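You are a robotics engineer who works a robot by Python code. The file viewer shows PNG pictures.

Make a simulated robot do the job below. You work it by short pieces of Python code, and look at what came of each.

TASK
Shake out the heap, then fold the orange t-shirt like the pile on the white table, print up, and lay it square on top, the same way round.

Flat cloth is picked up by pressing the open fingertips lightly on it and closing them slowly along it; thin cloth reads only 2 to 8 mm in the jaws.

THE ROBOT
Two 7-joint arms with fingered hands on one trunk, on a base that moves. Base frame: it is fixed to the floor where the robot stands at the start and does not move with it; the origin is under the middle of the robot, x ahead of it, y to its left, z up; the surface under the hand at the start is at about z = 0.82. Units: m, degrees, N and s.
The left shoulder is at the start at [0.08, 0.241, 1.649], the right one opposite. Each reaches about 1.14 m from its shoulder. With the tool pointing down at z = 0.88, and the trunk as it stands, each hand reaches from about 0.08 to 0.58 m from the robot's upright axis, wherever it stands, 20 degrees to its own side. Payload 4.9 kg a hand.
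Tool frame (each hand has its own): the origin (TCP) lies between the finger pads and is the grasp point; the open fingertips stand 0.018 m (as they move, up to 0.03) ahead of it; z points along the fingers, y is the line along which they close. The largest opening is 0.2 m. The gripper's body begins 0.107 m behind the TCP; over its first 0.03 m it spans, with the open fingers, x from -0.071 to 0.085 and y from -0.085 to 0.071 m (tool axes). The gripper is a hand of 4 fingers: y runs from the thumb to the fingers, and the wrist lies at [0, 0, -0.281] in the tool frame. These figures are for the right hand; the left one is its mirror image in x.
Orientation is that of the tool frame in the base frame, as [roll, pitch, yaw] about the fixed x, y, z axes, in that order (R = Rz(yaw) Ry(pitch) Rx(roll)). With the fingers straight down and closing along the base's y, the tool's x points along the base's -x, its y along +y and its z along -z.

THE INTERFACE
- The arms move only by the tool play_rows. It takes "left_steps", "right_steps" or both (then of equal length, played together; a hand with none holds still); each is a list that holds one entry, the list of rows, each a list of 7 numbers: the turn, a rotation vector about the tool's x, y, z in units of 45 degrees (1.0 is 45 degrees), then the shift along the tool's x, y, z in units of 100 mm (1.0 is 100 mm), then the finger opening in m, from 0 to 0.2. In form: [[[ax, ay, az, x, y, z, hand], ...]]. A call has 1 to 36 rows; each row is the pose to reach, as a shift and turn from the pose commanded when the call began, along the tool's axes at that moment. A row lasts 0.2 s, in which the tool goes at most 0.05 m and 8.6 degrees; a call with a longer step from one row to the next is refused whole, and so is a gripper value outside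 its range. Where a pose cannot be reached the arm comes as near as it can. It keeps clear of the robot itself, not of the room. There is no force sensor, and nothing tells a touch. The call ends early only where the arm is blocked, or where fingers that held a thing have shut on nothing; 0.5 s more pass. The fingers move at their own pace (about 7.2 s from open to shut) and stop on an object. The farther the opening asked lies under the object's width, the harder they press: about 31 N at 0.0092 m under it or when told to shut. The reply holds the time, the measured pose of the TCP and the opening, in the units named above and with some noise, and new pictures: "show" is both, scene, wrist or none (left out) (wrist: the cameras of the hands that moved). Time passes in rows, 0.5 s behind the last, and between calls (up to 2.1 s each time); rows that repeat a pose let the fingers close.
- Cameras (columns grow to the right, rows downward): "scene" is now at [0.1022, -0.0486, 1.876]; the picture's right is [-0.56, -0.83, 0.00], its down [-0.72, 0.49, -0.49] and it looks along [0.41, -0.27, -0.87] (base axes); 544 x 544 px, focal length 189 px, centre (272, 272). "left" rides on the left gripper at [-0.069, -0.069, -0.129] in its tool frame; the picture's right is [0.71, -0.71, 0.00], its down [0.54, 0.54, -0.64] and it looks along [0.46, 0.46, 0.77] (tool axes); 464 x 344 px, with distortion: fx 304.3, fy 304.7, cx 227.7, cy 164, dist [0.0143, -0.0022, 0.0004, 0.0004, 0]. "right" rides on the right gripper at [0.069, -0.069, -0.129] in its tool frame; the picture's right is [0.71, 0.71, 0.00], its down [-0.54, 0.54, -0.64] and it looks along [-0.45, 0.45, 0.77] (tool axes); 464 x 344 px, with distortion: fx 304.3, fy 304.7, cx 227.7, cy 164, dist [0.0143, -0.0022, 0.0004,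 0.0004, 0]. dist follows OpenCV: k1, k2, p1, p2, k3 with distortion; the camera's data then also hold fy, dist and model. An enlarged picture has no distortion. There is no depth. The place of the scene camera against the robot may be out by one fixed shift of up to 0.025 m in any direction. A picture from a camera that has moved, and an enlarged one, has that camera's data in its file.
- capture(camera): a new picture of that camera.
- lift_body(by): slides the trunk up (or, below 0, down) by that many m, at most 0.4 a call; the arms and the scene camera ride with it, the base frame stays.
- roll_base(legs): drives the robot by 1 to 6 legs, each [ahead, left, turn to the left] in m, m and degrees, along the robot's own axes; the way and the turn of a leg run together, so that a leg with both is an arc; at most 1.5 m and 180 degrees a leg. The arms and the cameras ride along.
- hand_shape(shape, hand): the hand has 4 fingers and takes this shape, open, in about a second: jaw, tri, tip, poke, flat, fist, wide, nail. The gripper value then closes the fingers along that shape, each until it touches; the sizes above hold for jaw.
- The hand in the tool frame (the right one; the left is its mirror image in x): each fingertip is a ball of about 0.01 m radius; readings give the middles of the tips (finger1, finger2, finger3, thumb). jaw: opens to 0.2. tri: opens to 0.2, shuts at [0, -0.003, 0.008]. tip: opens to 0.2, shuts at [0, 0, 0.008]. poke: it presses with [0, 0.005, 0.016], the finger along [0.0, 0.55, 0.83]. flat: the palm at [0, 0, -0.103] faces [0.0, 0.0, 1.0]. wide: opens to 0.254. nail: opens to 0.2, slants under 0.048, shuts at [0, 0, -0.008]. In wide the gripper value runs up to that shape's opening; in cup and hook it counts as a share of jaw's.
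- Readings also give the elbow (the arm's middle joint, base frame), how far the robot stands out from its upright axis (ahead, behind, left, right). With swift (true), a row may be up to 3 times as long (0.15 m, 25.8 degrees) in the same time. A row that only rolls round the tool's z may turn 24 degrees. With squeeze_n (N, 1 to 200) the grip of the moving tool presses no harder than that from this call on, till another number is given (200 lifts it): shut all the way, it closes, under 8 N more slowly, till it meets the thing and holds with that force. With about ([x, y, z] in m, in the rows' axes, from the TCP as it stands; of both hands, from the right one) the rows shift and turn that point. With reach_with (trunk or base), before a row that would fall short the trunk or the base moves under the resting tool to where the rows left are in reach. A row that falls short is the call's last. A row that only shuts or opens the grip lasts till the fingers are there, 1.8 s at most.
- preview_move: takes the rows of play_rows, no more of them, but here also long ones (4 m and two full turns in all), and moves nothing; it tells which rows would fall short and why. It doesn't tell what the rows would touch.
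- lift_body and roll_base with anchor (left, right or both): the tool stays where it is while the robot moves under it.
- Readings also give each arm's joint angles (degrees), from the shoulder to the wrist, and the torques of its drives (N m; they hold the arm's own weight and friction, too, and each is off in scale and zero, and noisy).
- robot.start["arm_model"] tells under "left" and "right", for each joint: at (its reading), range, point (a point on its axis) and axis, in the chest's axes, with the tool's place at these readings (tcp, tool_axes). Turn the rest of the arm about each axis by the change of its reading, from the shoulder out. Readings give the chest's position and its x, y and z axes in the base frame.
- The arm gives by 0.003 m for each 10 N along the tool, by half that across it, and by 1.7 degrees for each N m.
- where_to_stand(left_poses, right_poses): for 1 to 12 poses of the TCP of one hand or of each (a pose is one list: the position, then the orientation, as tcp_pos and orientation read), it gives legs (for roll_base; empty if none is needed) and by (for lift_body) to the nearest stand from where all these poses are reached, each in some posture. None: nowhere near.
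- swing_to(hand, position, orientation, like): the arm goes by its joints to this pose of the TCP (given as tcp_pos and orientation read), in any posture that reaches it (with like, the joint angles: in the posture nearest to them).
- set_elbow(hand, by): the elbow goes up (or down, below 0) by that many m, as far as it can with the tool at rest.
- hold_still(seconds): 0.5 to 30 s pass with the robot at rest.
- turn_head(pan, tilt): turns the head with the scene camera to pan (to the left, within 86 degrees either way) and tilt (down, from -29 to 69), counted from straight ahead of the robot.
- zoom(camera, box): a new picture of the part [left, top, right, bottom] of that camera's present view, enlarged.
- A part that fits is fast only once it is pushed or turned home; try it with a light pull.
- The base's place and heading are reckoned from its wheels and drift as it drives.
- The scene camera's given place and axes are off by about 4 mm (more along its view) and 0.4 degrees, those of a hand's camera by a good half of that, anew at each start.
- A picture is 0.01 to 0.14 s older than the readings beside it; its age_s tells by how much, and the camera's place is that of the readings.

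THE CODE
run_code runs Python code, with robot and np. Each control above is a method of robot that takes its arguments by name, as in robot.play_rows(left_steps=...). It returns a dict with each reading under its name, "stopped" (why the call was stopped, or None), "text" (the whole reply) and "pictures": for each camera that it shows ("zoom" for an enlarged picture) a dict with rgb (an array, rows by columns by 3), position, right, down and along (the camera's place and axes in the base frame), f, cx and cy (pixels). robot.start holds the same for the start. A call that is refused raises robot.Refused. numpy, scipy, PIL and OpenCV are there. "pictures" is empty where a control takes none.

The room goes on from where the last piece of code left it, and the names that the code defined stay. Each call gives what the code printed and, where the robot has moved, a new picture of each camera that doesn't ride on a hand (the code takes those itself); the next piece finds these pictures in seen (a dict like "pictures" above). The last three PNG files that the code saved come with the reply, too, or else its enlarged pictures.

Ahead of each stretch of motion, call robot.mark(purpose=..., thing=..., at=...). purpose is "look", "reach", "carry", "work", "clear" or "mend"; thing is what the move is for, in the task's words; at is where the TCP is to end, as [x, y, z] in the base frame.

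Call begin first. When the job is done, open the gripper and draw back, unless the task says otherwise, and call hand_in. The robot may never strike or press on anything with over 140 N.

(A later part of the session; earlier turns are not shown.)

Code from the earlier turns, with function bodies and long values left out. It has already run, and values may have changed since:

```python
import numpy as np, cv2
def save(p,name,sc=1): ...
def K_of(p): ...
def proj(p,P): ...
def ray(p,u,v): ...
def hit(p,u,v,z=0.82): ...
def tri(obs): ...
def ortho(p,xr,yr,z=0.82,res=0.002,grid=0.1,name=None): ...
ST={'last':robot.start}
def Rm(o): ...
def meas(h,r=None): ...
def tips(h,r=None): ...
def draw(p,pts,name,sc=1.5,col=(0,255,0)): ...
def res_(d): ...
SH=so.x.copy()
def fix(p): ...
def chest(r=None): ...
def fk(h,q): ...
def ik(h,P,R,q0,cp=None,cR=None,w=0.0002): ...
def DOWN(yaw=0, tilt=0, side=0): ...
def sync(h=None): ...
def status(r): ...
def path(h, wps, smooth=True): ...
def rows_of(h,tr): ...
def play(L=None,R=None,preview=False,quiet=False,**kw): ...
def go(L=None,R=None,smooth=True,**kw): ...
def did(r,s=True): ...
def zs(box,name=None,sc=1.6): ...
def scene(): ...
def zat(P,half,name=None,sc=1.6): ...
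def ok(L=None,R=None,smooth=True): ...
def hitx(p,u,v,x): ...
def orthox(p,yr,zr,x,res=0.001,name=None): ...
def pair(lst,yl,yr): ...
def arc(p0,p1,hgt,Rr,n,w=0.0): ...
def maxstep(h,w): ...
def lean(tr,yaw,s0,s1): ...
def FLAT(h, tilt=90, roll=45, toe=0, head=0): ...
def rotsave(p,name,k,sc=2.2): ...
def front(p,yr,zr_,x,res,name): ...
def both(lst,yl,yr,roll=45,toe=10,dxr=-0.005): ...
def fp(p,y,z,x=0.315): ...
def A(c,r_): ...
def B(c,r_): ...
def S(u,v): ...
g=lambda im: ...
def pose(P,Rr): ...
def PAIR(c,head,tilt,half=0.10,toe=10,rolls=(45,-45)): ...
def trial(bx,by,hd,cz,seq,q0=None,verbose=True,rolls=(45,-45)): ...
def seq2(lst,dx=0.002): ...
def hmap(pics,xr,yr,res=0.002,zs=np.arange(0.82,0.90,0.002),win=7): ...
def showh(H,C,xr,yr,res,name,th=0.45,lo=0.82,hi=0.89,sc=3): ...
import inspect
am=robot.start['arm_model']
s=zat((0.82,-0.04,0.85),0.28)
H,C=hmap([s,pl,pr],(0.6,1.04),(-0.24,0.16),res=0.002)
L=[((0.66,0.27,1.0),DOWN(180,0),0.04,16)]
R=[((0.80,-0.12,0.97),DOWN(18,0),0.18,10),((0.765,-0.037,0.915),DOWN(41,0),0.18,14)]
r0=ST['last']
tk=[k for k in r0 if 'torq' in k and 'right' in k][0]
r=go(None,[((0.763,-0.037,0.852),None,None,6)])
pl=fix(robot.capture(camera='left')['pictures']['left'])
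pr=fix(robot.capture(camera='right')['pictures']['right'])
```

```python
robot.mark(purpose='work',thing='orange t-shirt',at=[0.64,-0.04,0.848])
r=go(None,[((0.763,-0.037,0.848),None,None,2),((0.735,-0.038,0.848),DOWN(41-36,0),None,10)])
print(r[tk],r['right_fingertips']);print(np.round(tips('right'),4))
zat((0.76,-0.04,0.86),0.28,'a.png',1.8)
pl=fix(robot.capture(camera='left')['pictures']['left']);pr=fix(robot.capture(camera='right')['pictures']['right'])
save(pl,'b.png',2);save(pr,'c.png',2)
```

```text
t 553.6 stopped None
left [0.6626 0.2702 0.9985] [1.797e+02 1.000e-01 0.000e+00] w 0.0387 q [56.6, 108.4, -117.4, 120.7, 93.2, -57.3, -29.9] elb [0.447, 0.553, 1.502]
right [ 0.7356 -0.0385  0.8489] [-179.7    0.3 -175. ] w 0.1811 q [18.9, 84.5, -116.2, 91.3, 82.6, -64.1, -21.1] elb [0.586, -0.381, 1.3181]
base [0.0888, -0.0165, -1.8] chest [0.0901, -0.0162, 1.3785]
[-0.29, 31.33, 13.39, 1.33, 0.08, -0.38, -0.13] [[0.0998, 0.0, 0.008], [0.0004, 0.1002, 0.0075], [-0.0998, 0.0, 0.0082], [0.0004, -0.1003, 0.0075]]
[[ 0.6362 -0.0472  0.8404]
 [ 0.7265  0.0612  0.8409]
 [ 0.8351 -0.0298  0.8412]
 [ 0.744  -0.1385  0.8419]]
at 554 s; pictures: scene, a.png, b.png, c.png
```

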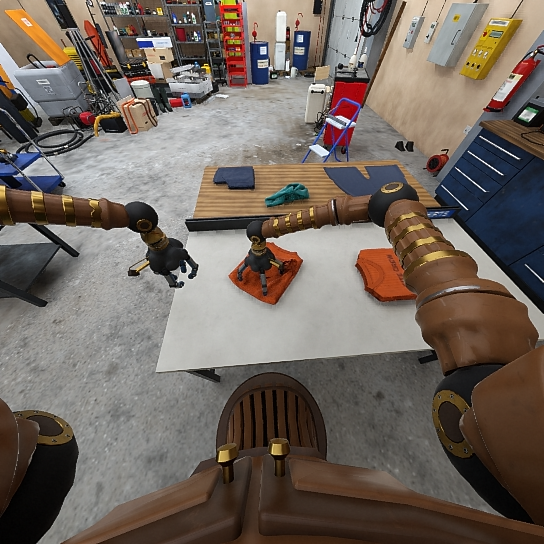

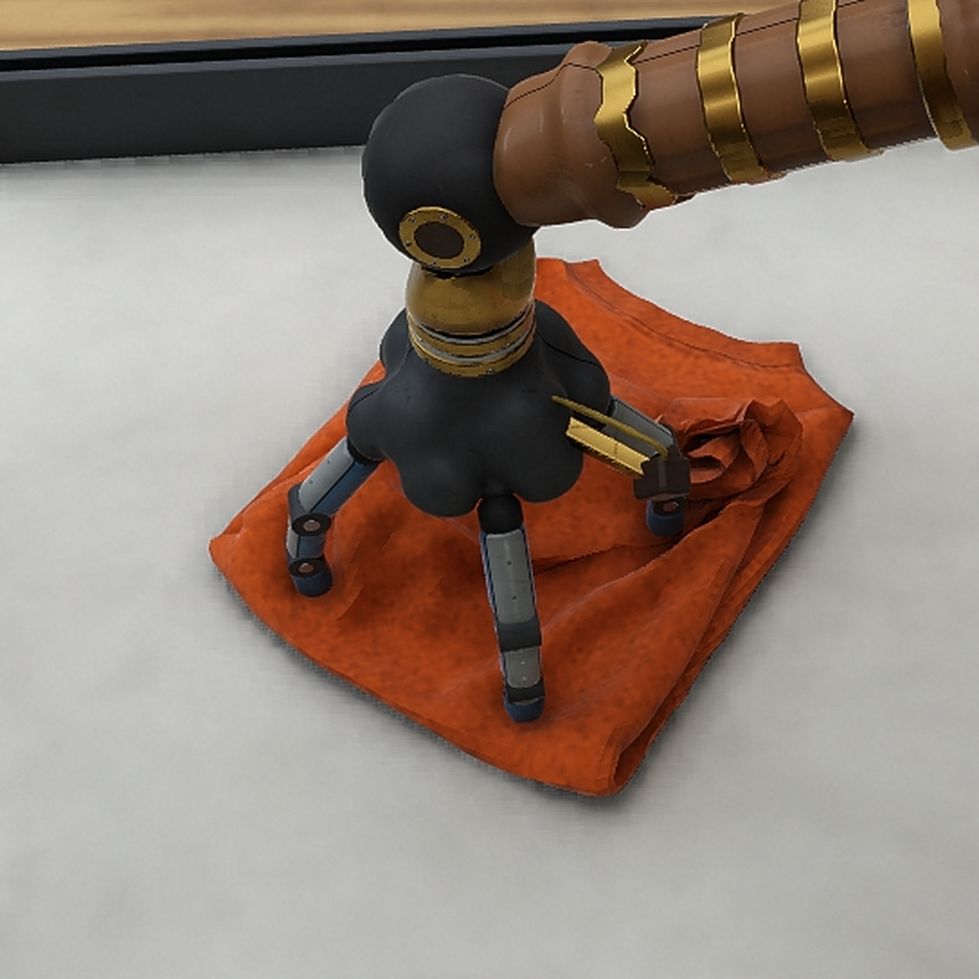

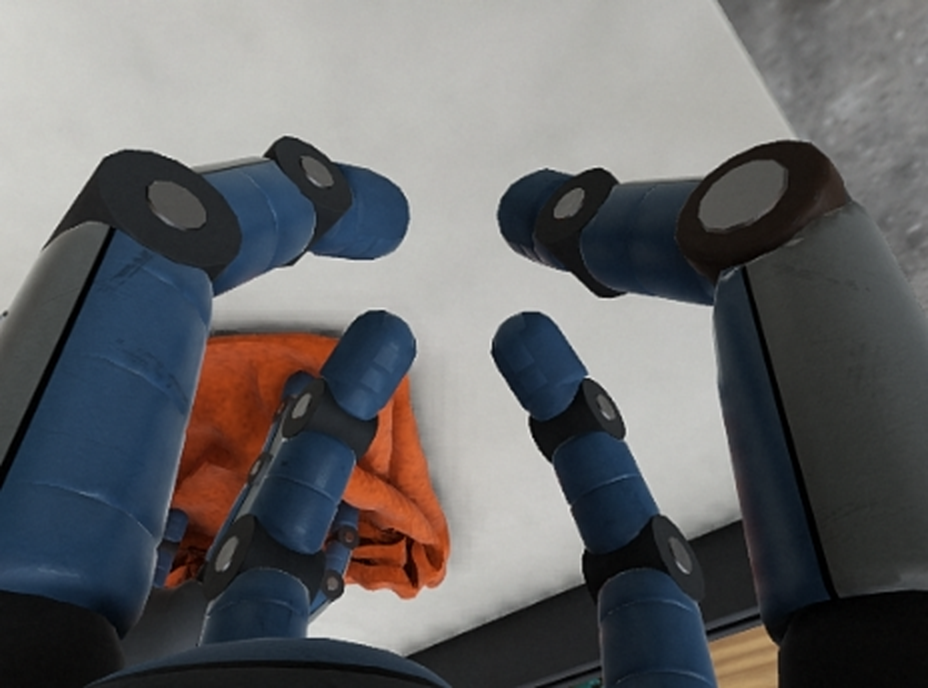

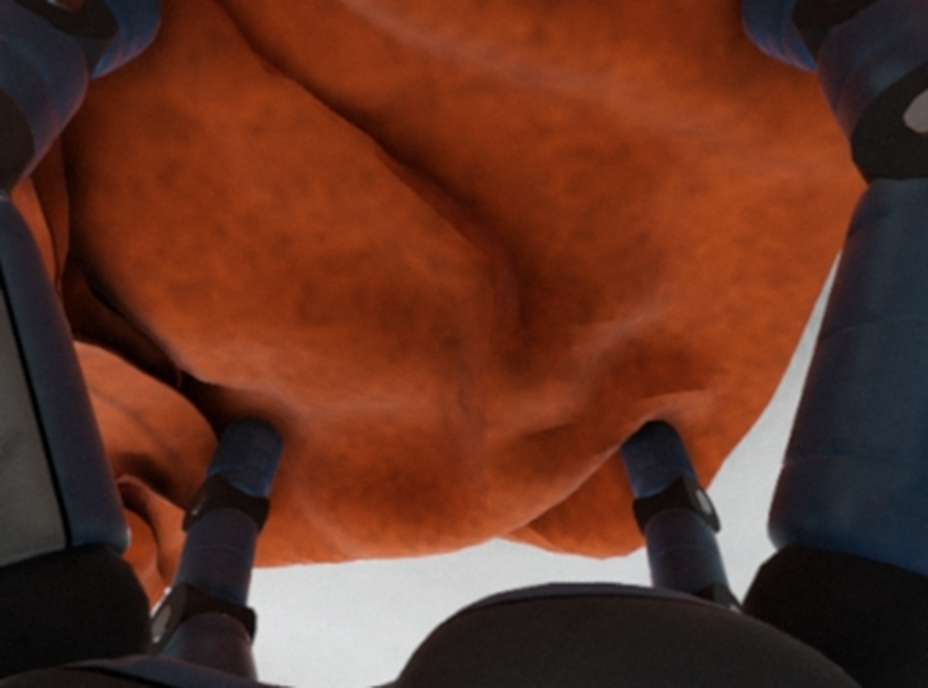

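```python
R=[((0.69,-0.04,0.848),DOWN(41-106,0),None,14),((0.655,-0.04,0.848),DOWN(41-176,0),None,14)]
if ok(None,R):
    r=go(None,R)
print(r[tk],r['right_fingertips']);print(np.round(tips('right'),4))
s=zat((0.62,-0.04,0.86),0.28,'a.png',1.8)
pl=fix(robot.capture(camera='left')['pictures']['left']);pr=fix(robot.capture(camera='right')['pictures']['right'])
save(pl,'b.png',2);save(pr,'c.png',2)
```

```text
every row is in reach
right fingertips at the last pose, as now bent (base frame): [[0.726, 0.03, 0.839], [0.726, -0.111, 0.84], [0.585, -0.111, 0.839], [0.585, 0.031, 0.839]]
t 561.9 stopped None
left [0.6625 0.2702 0.9986] [1.797e+02 1.000e-01 0.000e+00] w 0.0387 q [56.6, 108.4, -117.4, 120.6, 93.3, -57.3, -29.9] elb [0.447, 0.553, 1.502]
right [ 0.6549 -0.0405  0.8489] [-180.     0.    45.1] w 0.1807 q [26.5, 75.0, -109.7, 104.4, 69.7, -75.4, 126.6] elb [0.553, -0.428, 1.249]
base [0.0888, -0.0165, -1.8] chest [0.0898, -0.0164, 1.3786]
[-0.49, 26.79, 14.6, 3.17, -0.1, -0.34, -0.19] [[0.0998, 0.0, 0.008], [0.0004, 0.1002, 0.0075], [-0.0989, -0.0003, 0.0092], [0.0004, -0.1003, 0.0075]]
[[ 0.7253  0.0302  0.8409]
 [ 0.7262 -0.1109  0.8414]
 [ 0.5849 -0.1103  0.8397]
 [ 0.5841  0.0306  0.8414]]
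at 562 s; pictures: scene, a.png, b.png, c.png
```

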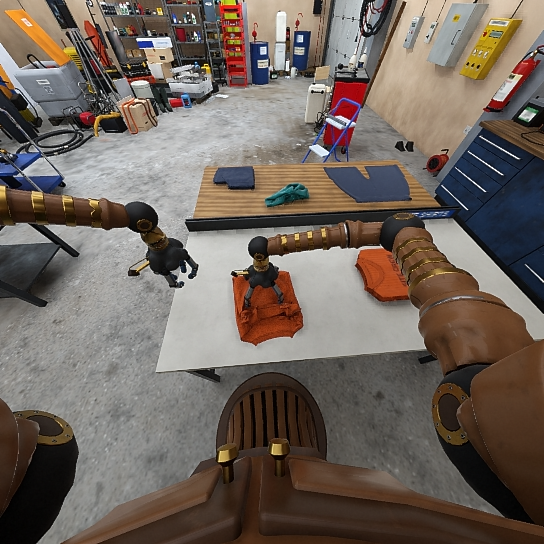

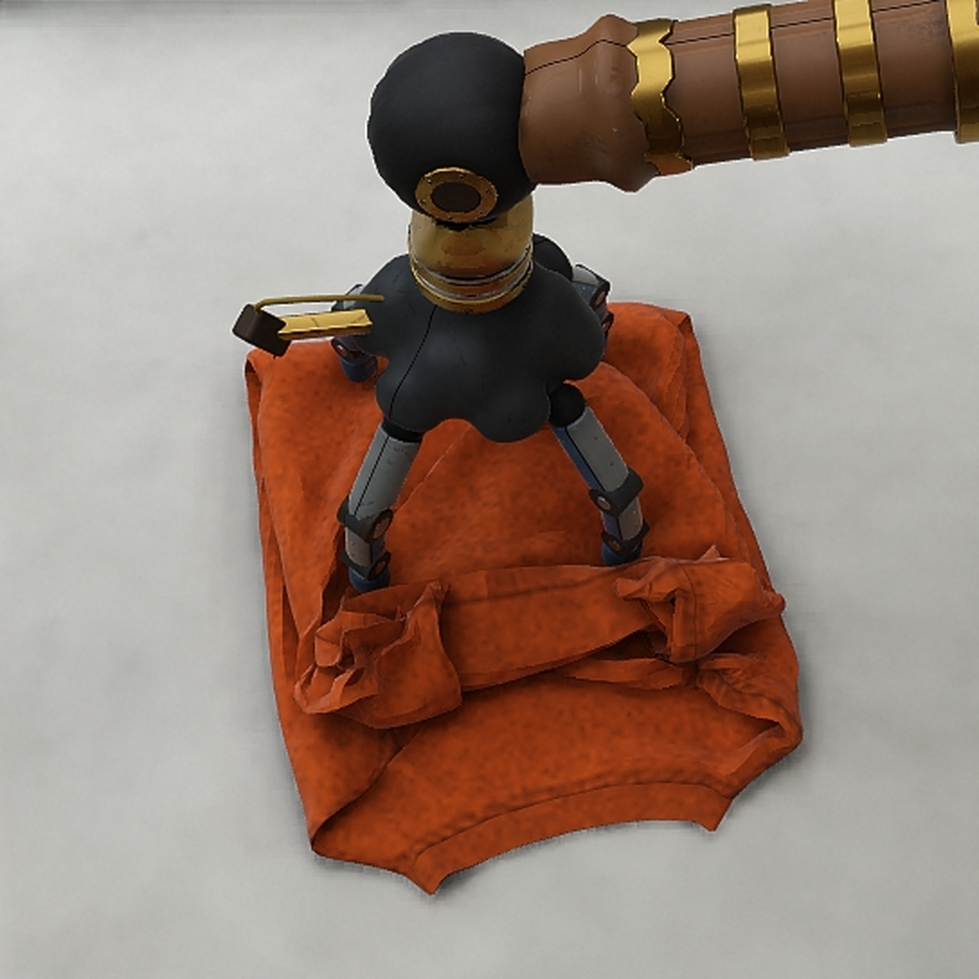

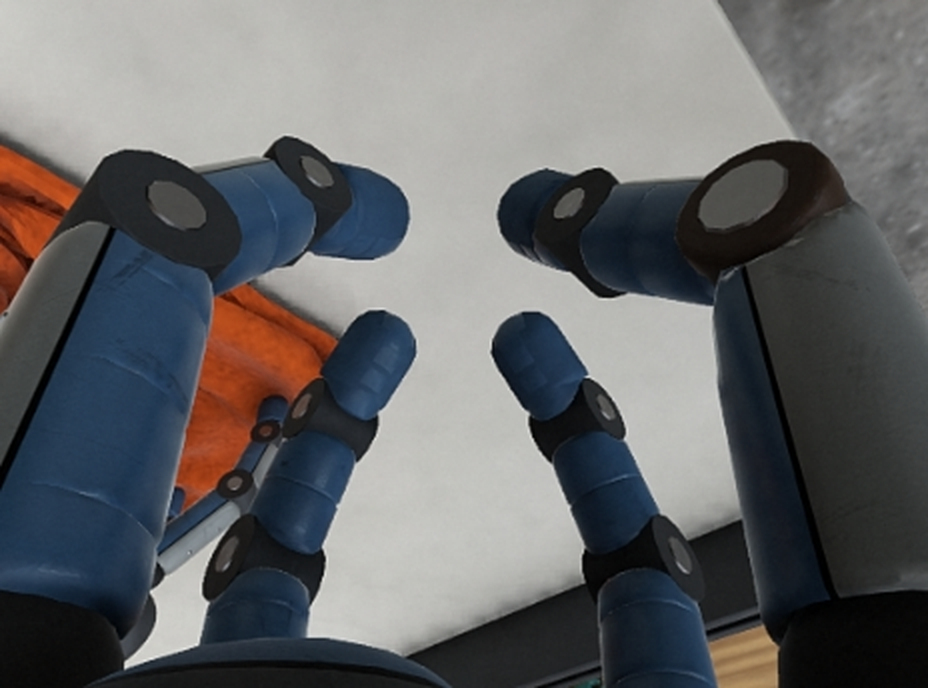

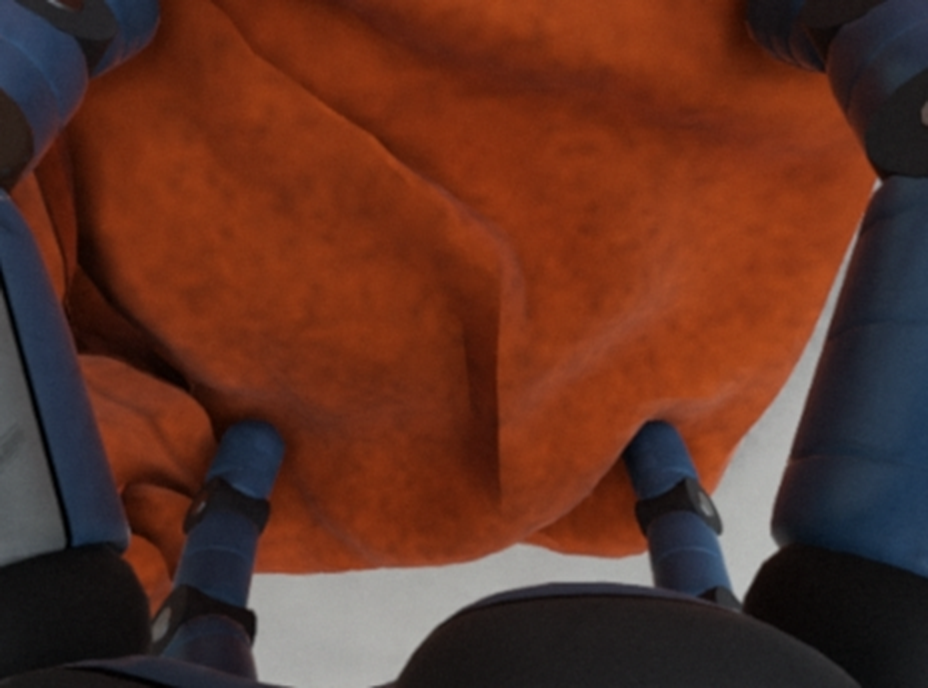

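```python
ortho(s,(0.33,0.83),(-0.30,0.20),z=0.835,res=0.0006,grid=0.05,name='a.png')
zat((0.52,0.02,0.85),0.11,'b.png',1.8);zat((0.52,-0.13,0.85),0.11,'c.png',1.8)
print(s['position'])
```

```text
[ 0.21799066 -0.03242278  1.61211435]
at 565 s; pictures: a.png, b.png, c.png
```

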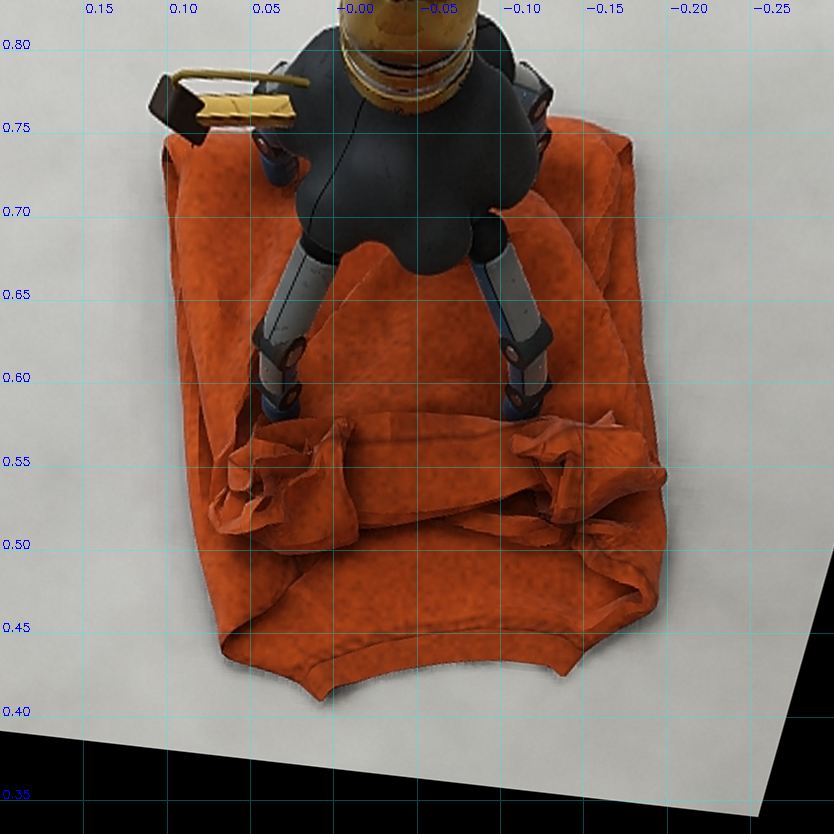

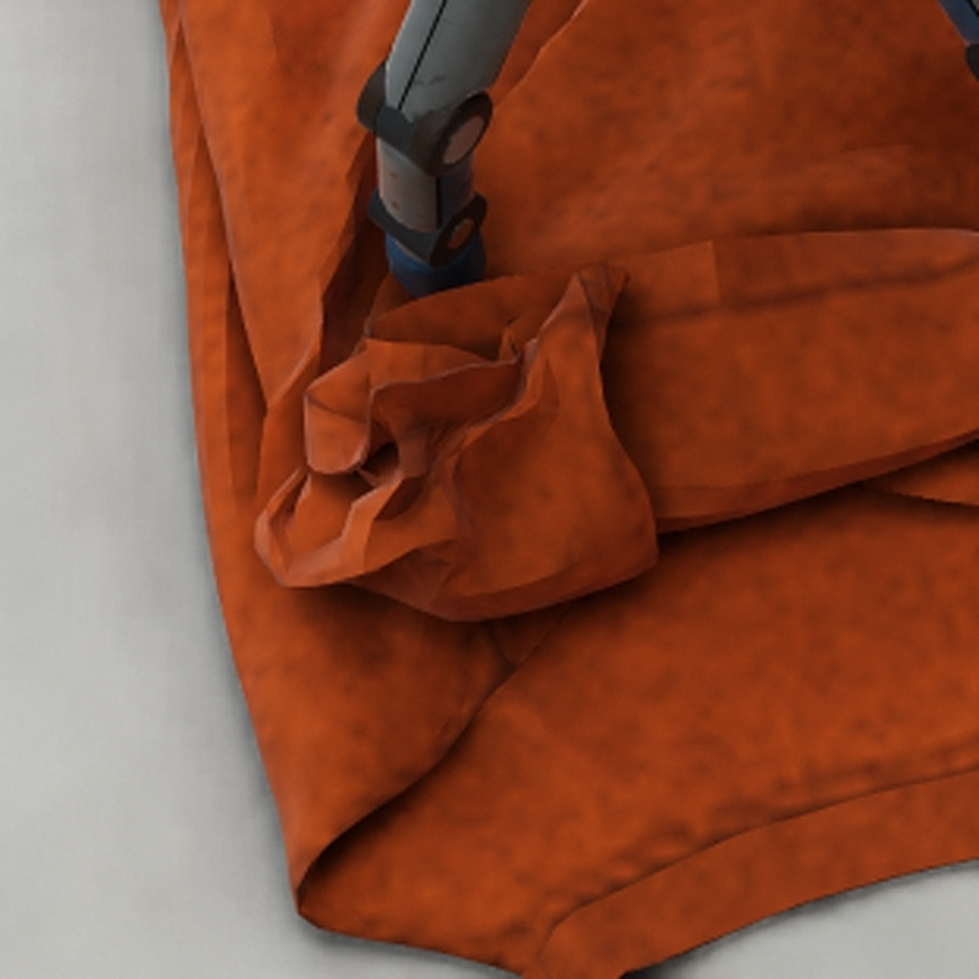

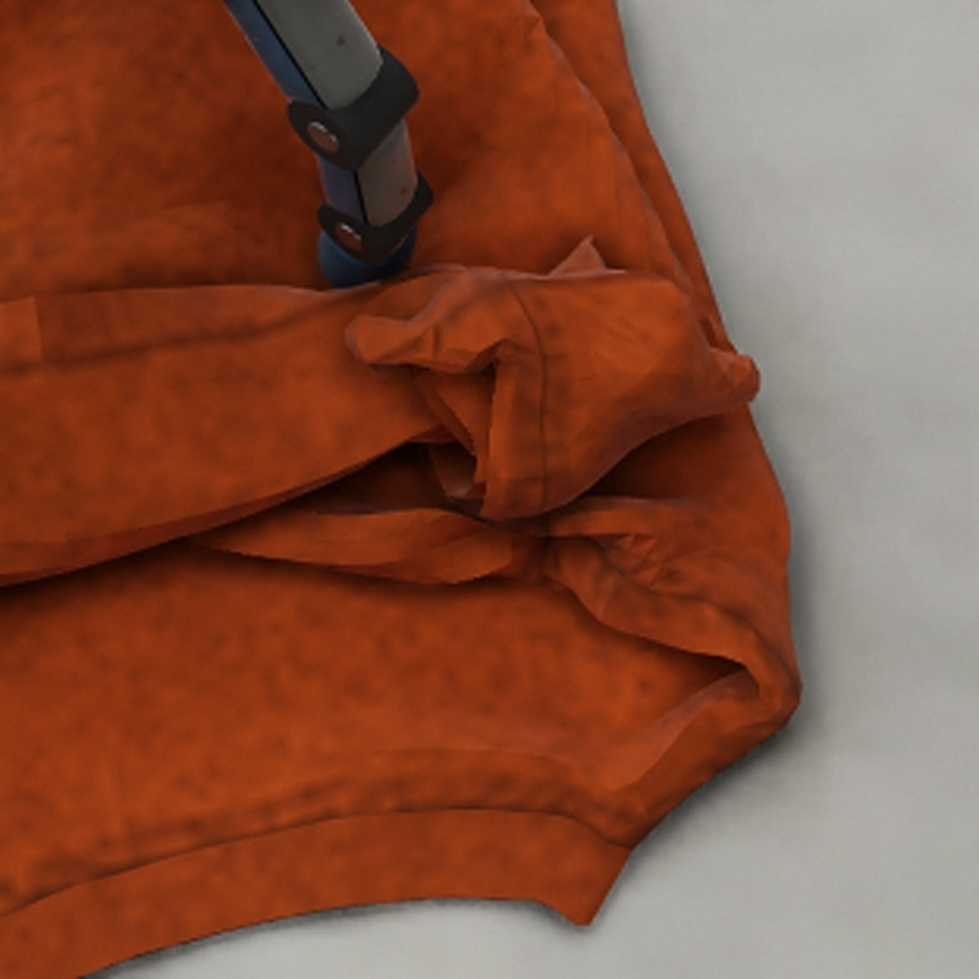

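```python
Rs_=DOWN(41-181,0)
def tcp_for(lead,Rr,w):
    # TCP such that the middle of the two near tips' centres is at lead
    T=np.array([[1,0,0],[0,1,0],[-1,0,0],[0,-1,0]])*(w/2+0.01)+[0,0,0.008]
    W=Rr.apply(T);i=np.argsort(W[:,0])[:2]
    return np.array(lead)-W[i].mean(0)
Rb=DOWN(-135,9)
p1=tcp_for((0.588,-0.043,0.864),Rb,0.19);p2=tcp_for((0.525,-0.045,0.864),Rb,0.19)
print(p1,p2)
R=[((0.655,-0.04,0.848),Rs_,None,2),((0.657,-0.04,0.862),Rs_,None,2),(p1,Rb,0.19,4),(p2,Rb,None,6)]
robot.mark(purpose='work',thing='orange t-shirt',at=[float(v) for v in p2])
if ok(None,R): r=go(None,R)
print(np.round(tips('right'),4))
s=zat((0.58,-0.04,0.86),0.24,'a.png',1.8)
pl=fix(robot.capture(camera='left')['pictures']['left']);pr=fix(robot.capture(camera='right')['pictures']['right'])
save(pl,'b.png',2);save(pr,'c.png',2)
```

```text
[ 0.66008064 -0.043       0.88351617] [ 0.59708064 -0.045       0.88351617]
every row is in reach
right fingertips at the last pose, as now bent (base frame): [[0.668, 0.025, 0.886], [0.668, -0.116, 0.886], [0.529, -0.116, 0.864], [0.529, 0.026, 0.864]]
t 568.2 stopped None
left [0.6627 0.2703 0.9984] [1.797e+02 1.000e-01 0.000e+00] w 0.0387 q [56.6, 108.4, -117.4, 120.6, 93.3, -57.3, -30.0] elb [0.447, 0.553, 1.502]
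right [ 0.5977 -0.0452  0.8835] [173.4  -6.3  45.3] w 0.1888 q [29.1, 77.1, -112.6, 121.1, 57.4, -79.3, 142.5] elb [0.549, -0.448, 1.264]
base [0.0888, -0.0165, -1.8] chest [0.0897, -0.0164, 1.3786]
[[ 0.6724  0.029   0.8877]
 [ 0.6726 -0.1195  0.8874]
 [ 0.526  -0.1195  0.8636]
 [ 0.5252  0.0283  0.864 ]]
at 569 s; pictures: scene, a.png, b.png, c.png
```

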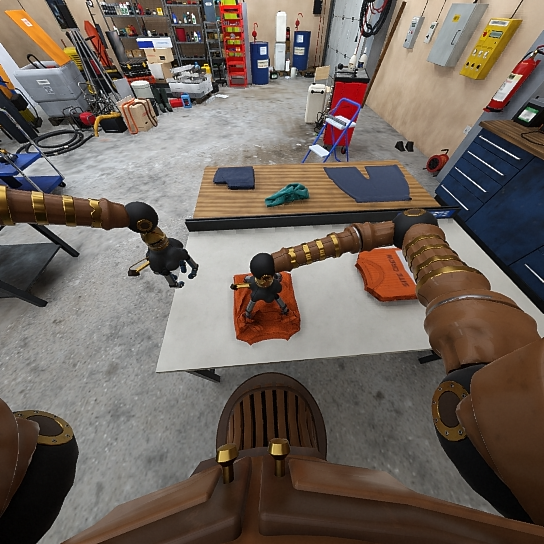

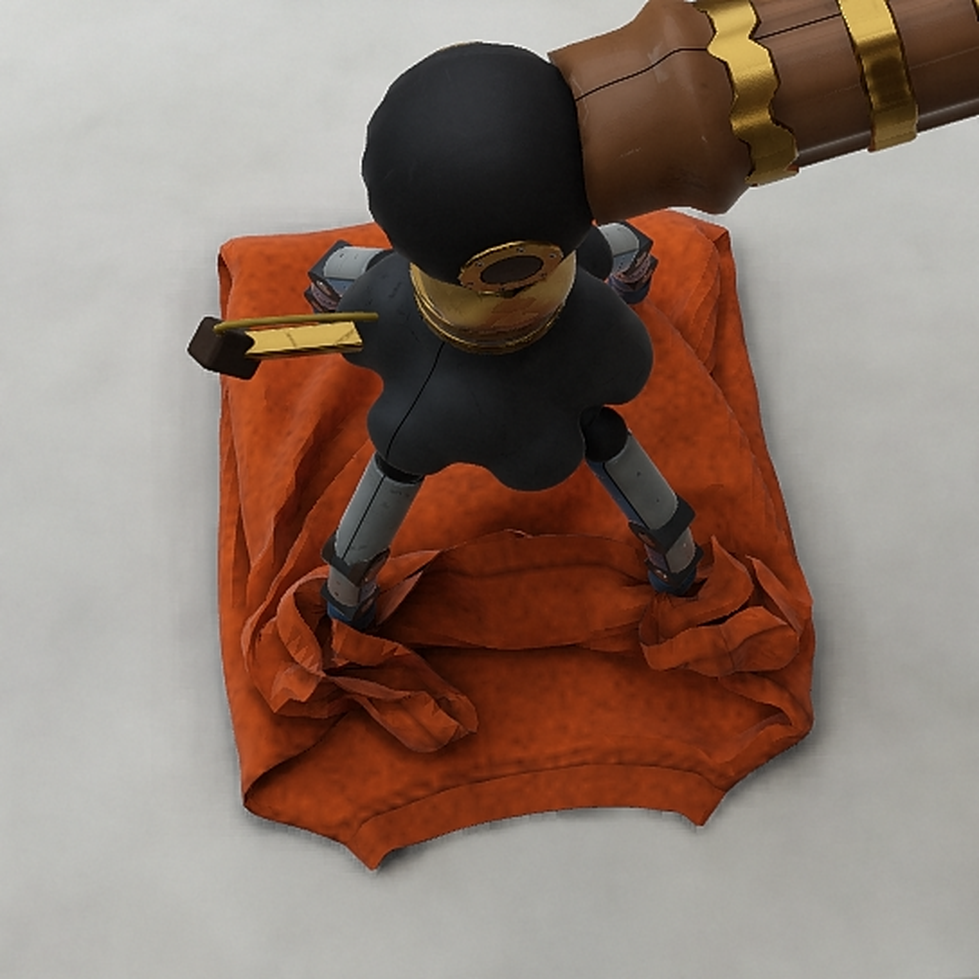

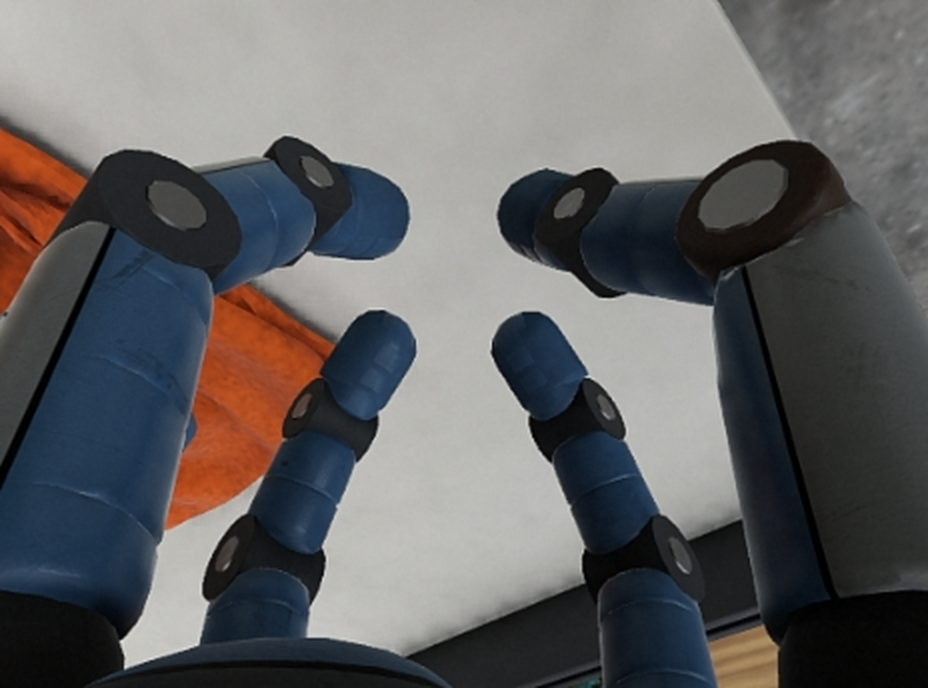

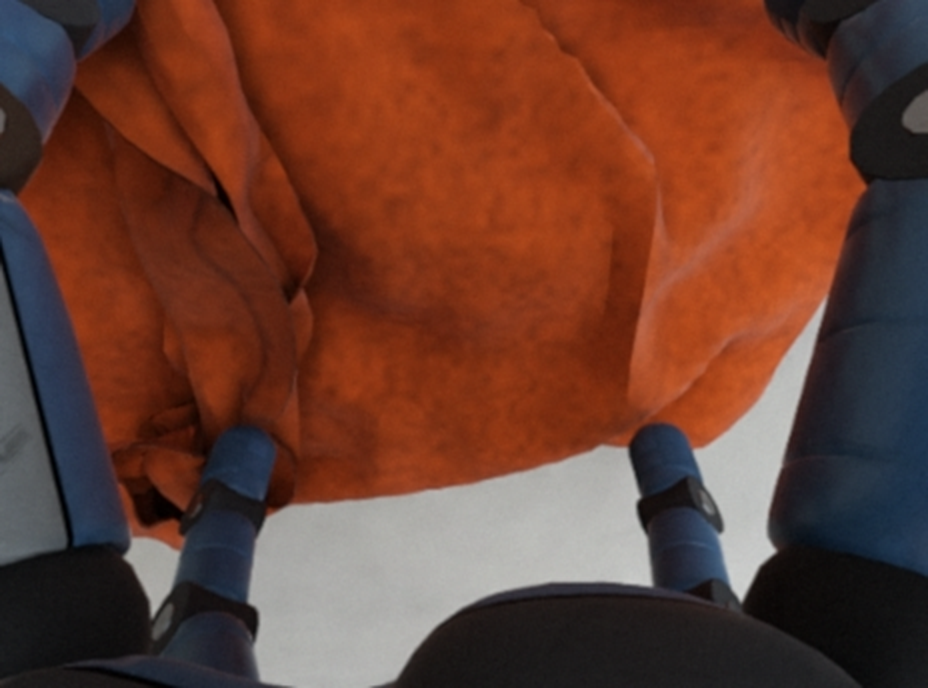

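```python
p3=tcp_for((0.49,-0.045,0.861),Rb,0.19);p4=tcp_for((0.455,-0.045,0.857),Rb,0.19)
R=[(p3,Rb,None,3),(p4,Rb,None,4)]
robot.mark(purpose='work',thing='orange t-shirt',at=[float(v) for v in p4])
if ok(None,R): r=go(None,R)
print(np.round(tips('right'),4))
s=zat((0.55,-0.04,0.86),0.24,'a.png',1.8)
pr=fix(robot.capture(camera='right')['pictures']['right'])
save(pr,'c.png',2)
```

```text
every row is in reach
right fingertips at the last pose, as now bent (base frame): [[0.602, 0.029, 0.879], [0.602, -0.119, 0.88], [0.455, -0.119, 0.856], [0.455, 0.029, 0.856]]
t 570.3 stopped None
left [0.6625 0.2702 0.9985] [1.797e+02 1.000e-01 0.000e+00] w 0.0387 q [56.6, 108.4, -117.4, 120.5, 93.3, -57.3, -30.0] elb [0.447, 0.553, 1.502]
right [ 0.527  -0.0454  0.8763] [173.4  -6.4  45.3] w 0.1888 q [28.9, 75.1, -116.5, 129.0, 52.3, -82.6, 151.1] elb [0.544, -0.445, 1.246]
base [0.0888, -0.0165, -1.8] chest [0.0894, -0.0164, 1.3786]
[[ 0.6016  0.0288  0.8807]
 [ 0.6019 -0.1197  0.8802]
 [ 0.4553 -0.1197  0.8563]
 [ 0.4545  0.0281  0.8568]]
at 571 s; pictures: scene, a.png, c.png
```

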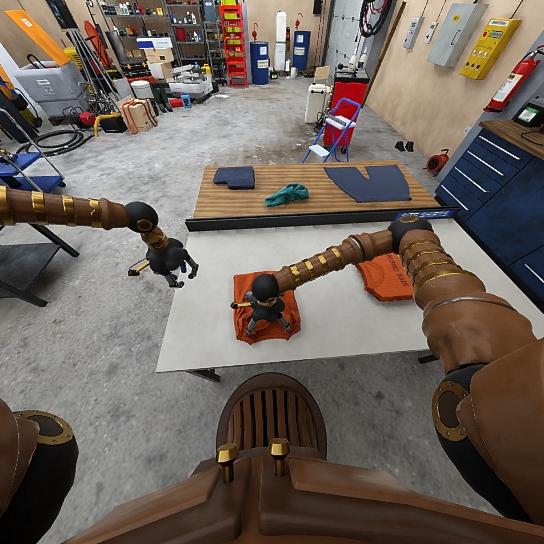

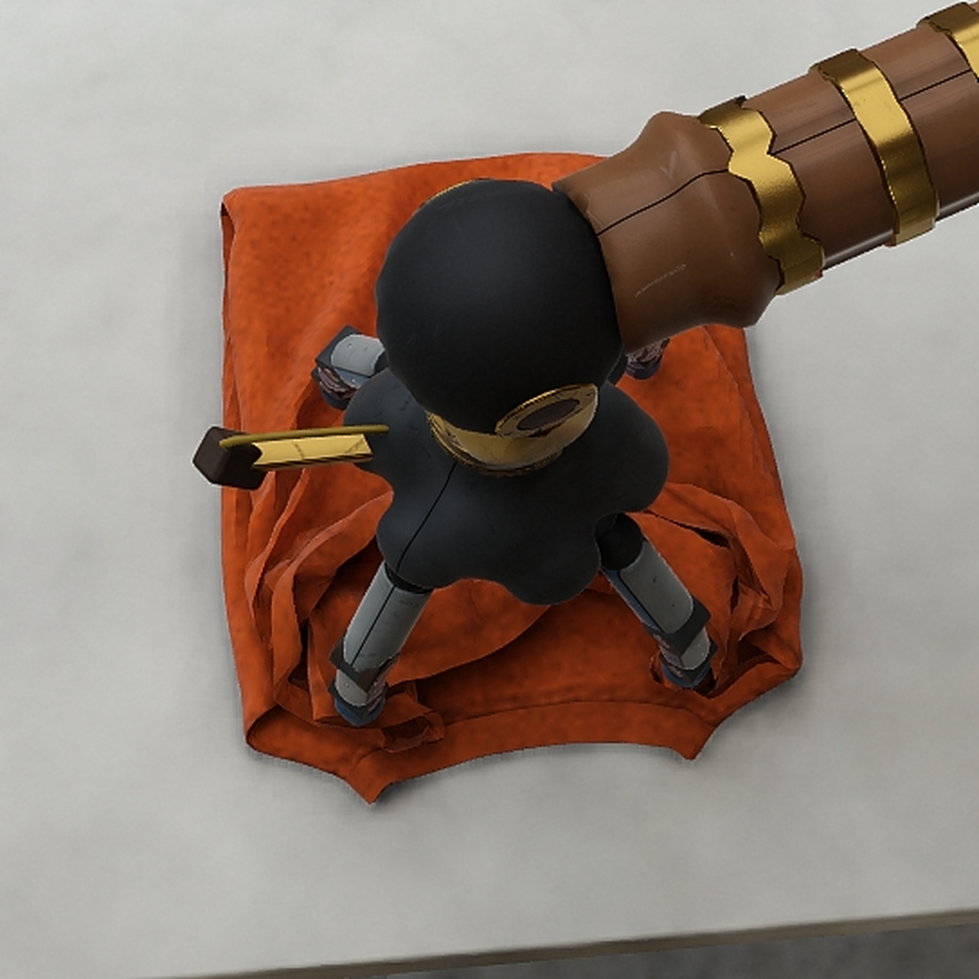

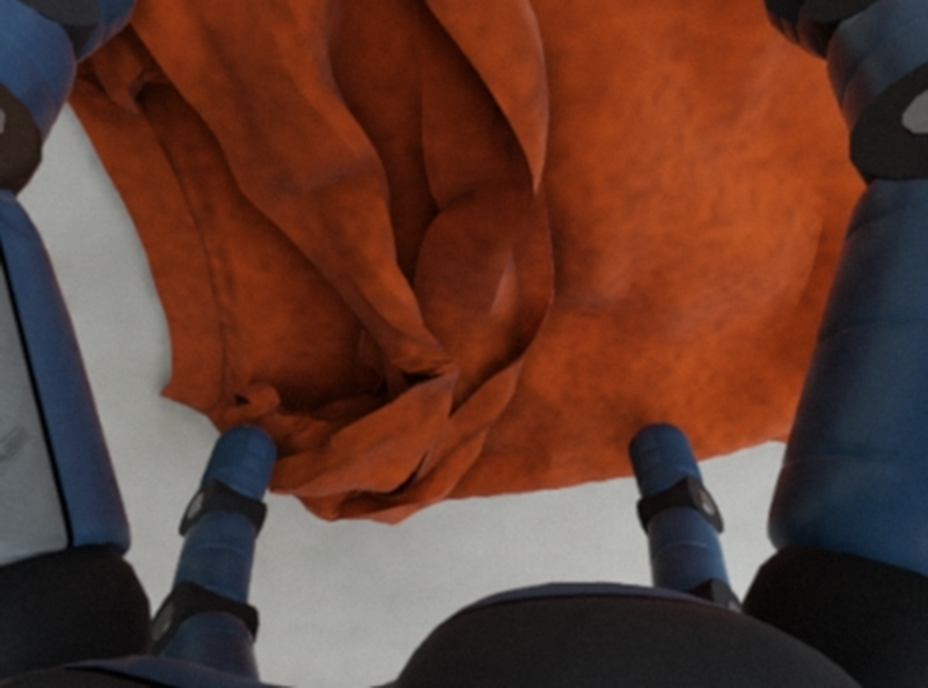

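```python
R=[((0.52,-0.05,0.93),DOWN(-125,8),None,4),((0.53,-0.16,0.985),DOWN(-45,3),None,11),((0.54,-0.26,0.99),DOWN(35,0),None,11)]
robot.mark(purpose='clear',thing='orange t-shirt',at=[0.54,-0.26,0.99])
if ok(None,R): r=go(None,R)
s=zat((0.58,-0.04,0.86),0.24,'a.png',1.8)
pr=fix(robot.capture(camera='right')['pictures']['right'])
save(pr,'c.png',2)
s2=zat((0.51,-0.04,0.86),0.16,'b.png',1.8)
```

```text
every row is in reach
right fingertips at the last pose, as now bent (base frame): [[0.454, -0.32, 0.981], [0.48, -0.174, 0.981], [0.626, -0.2, 0.981], [0.6, -0.346, 0.981]]
t 577.0 stopped None
left [0.6626 0.2694 0.9987] [1.798e+02 1.000e-01 0.000e+00] w 0.0387 q [56.5, 108.3, -117.5, 120.5, 93.2, -57.2, -30.0] elb [0.447, 0.553, 1.502]
right [ 0.5401 -0.2605  0.9895] [-179.7    0.  -145.1] w 0.1888 q [54.1, 106.6, -117.6, 137.2, 80.6, -59.4, -44.7] elb [0.432, -0.598, 1.489]
base [0.0888, -0.0165, -1.8] chest [0.0892, -0.0177, 1.3794]
at 577 s; pictures: scene, a.png, c.png, b.png
```

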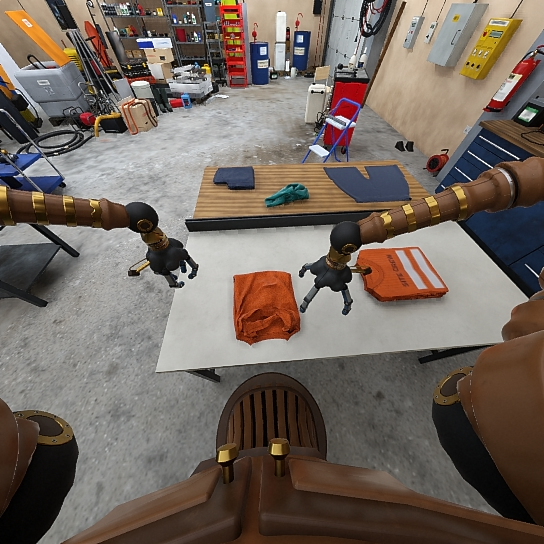

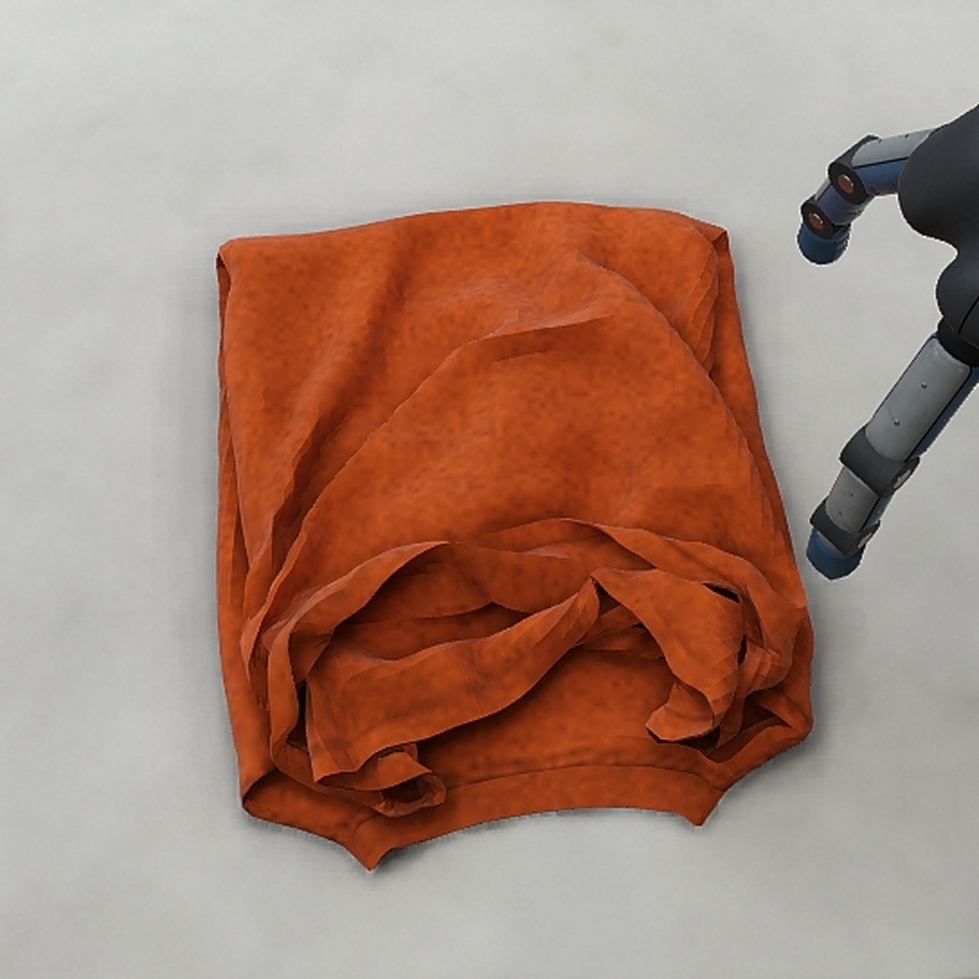

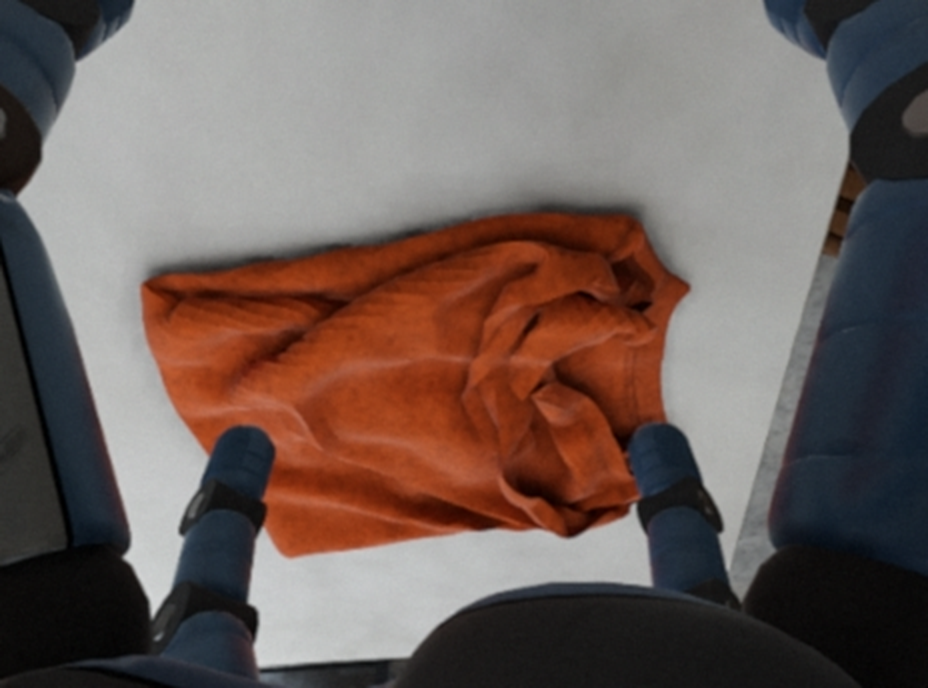

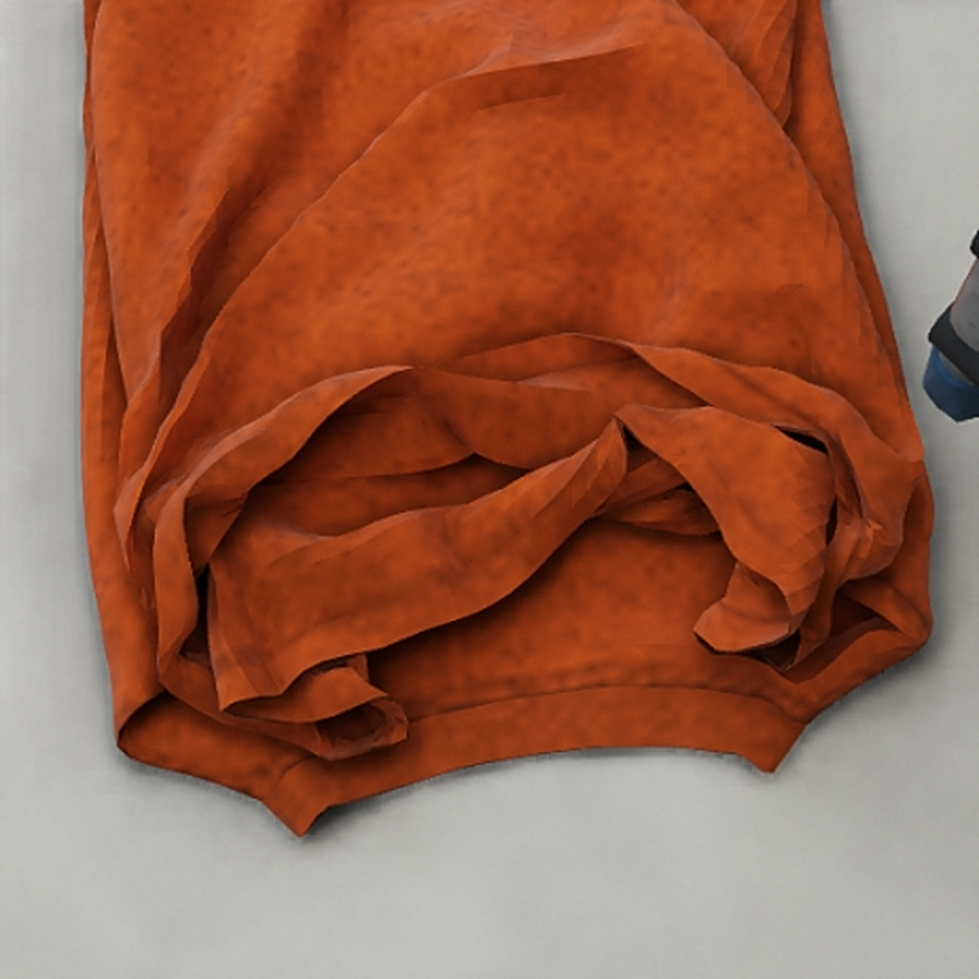

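```python
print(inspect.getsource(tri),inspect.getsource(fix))
uv,d=proj(pr,np.array([0.52,-0.05,0.86]));print(uv,d)
zr=fix(robot.zoom(camera='right',box=[int(uv[0]-100),int(uv[1]-100),int(uv[0]+100),int(uv[1]+100)])['pictures']['zoom'])
print(zr['rgb'].shape)
xr,yr=(0.40,0.64),(-0.22,0.12)
a=ortho(s2,xr,yr,z=0.87,res=0.0004,grid=0.02,name='a.png');b=ortho(zr,xr,yr,z=0.87,res=0.0004,grid=0.02,name='b.png')
H,C=hmap([s2,zr],xr,yr,res=0.001,win=11)
showh(H,C,xr,yr,0.001,'c.png',sc=3)
```

```text
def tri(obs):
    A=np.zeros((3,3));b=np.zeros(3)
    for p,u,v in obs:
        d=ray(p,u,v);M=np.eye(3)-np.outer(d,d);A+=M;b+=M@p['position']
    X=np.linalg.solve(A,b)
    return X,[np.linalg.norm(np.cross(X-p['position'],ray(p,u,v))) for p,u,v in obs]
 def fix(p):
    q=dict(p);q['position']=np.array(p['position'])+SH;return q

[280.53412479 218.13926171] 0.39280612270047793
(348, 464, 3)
at 577 s; pictures: a.png, b.png, c.png
```

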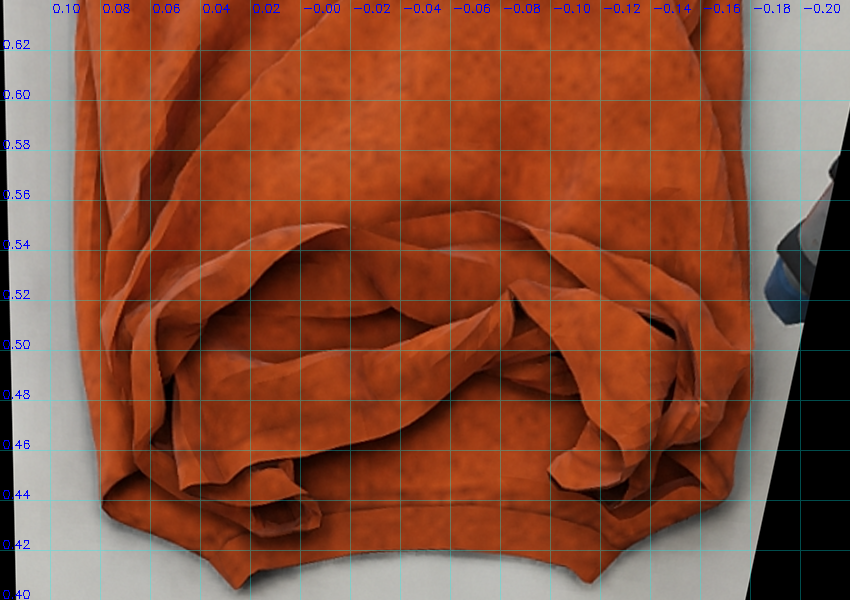

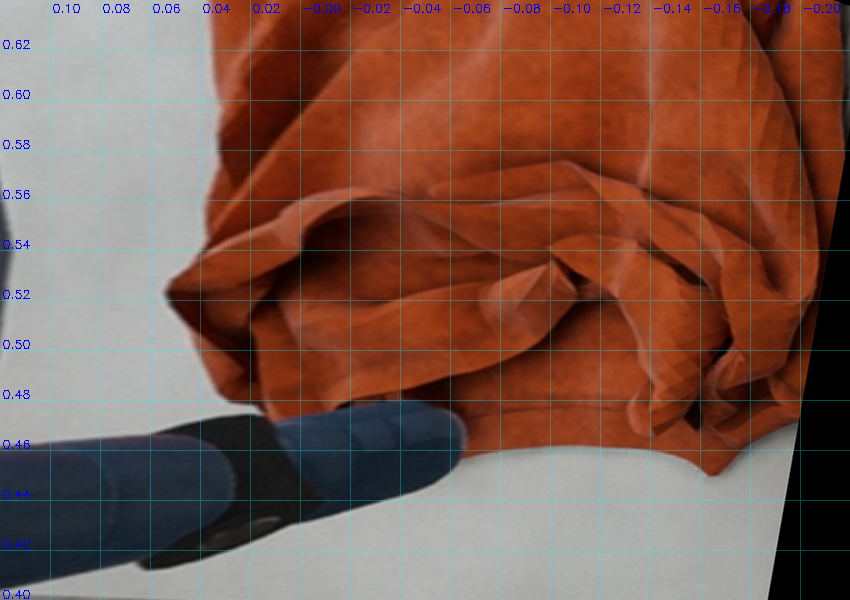

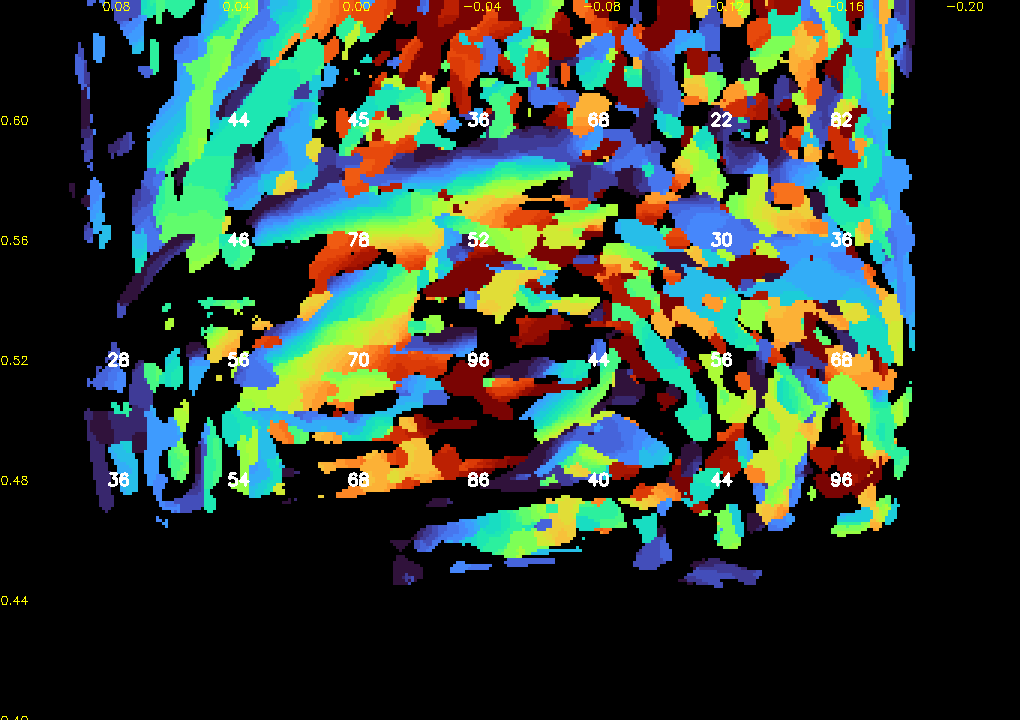

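```python
print(SH)
def cap(h): return robot.capture(camera=h)['pictures'][h]
def zh(h,P,half,name=None,sc=2):
    p=cap(h);uv,d=proj(p,np.array(P,float));k=min(half*p['f']/d,170)
    u=np.clip(uv[0],k*4/3,464-k*4/3);v=np.clip(uv[1],k,344-k)
    z=robot.zoom(camera=h,box=[int(u-k*4/3),int(v-k),int(u+k*4/3),int(v+k)])['pictures']['zoom']
    if name: save(z,name,sc)
    return z
zr=zh('right',(0.53,-0.05,0.86),0.11)
b=ortho(zr,xr,yr,z=0.87,res=0.0004,grid=0.02,name='b.png')
save(zr,'a.png',2)
H,C=hmap([s2,zr],xr,yr,res=0.001,win=11)
showh(H,C,xr,yr,0.001,'c.png',sc=3)
```

```text
[ 0.01039066 -0.00552278 -0.00138565]
at 577 s; pictures: b.png, a.png, c.png
```

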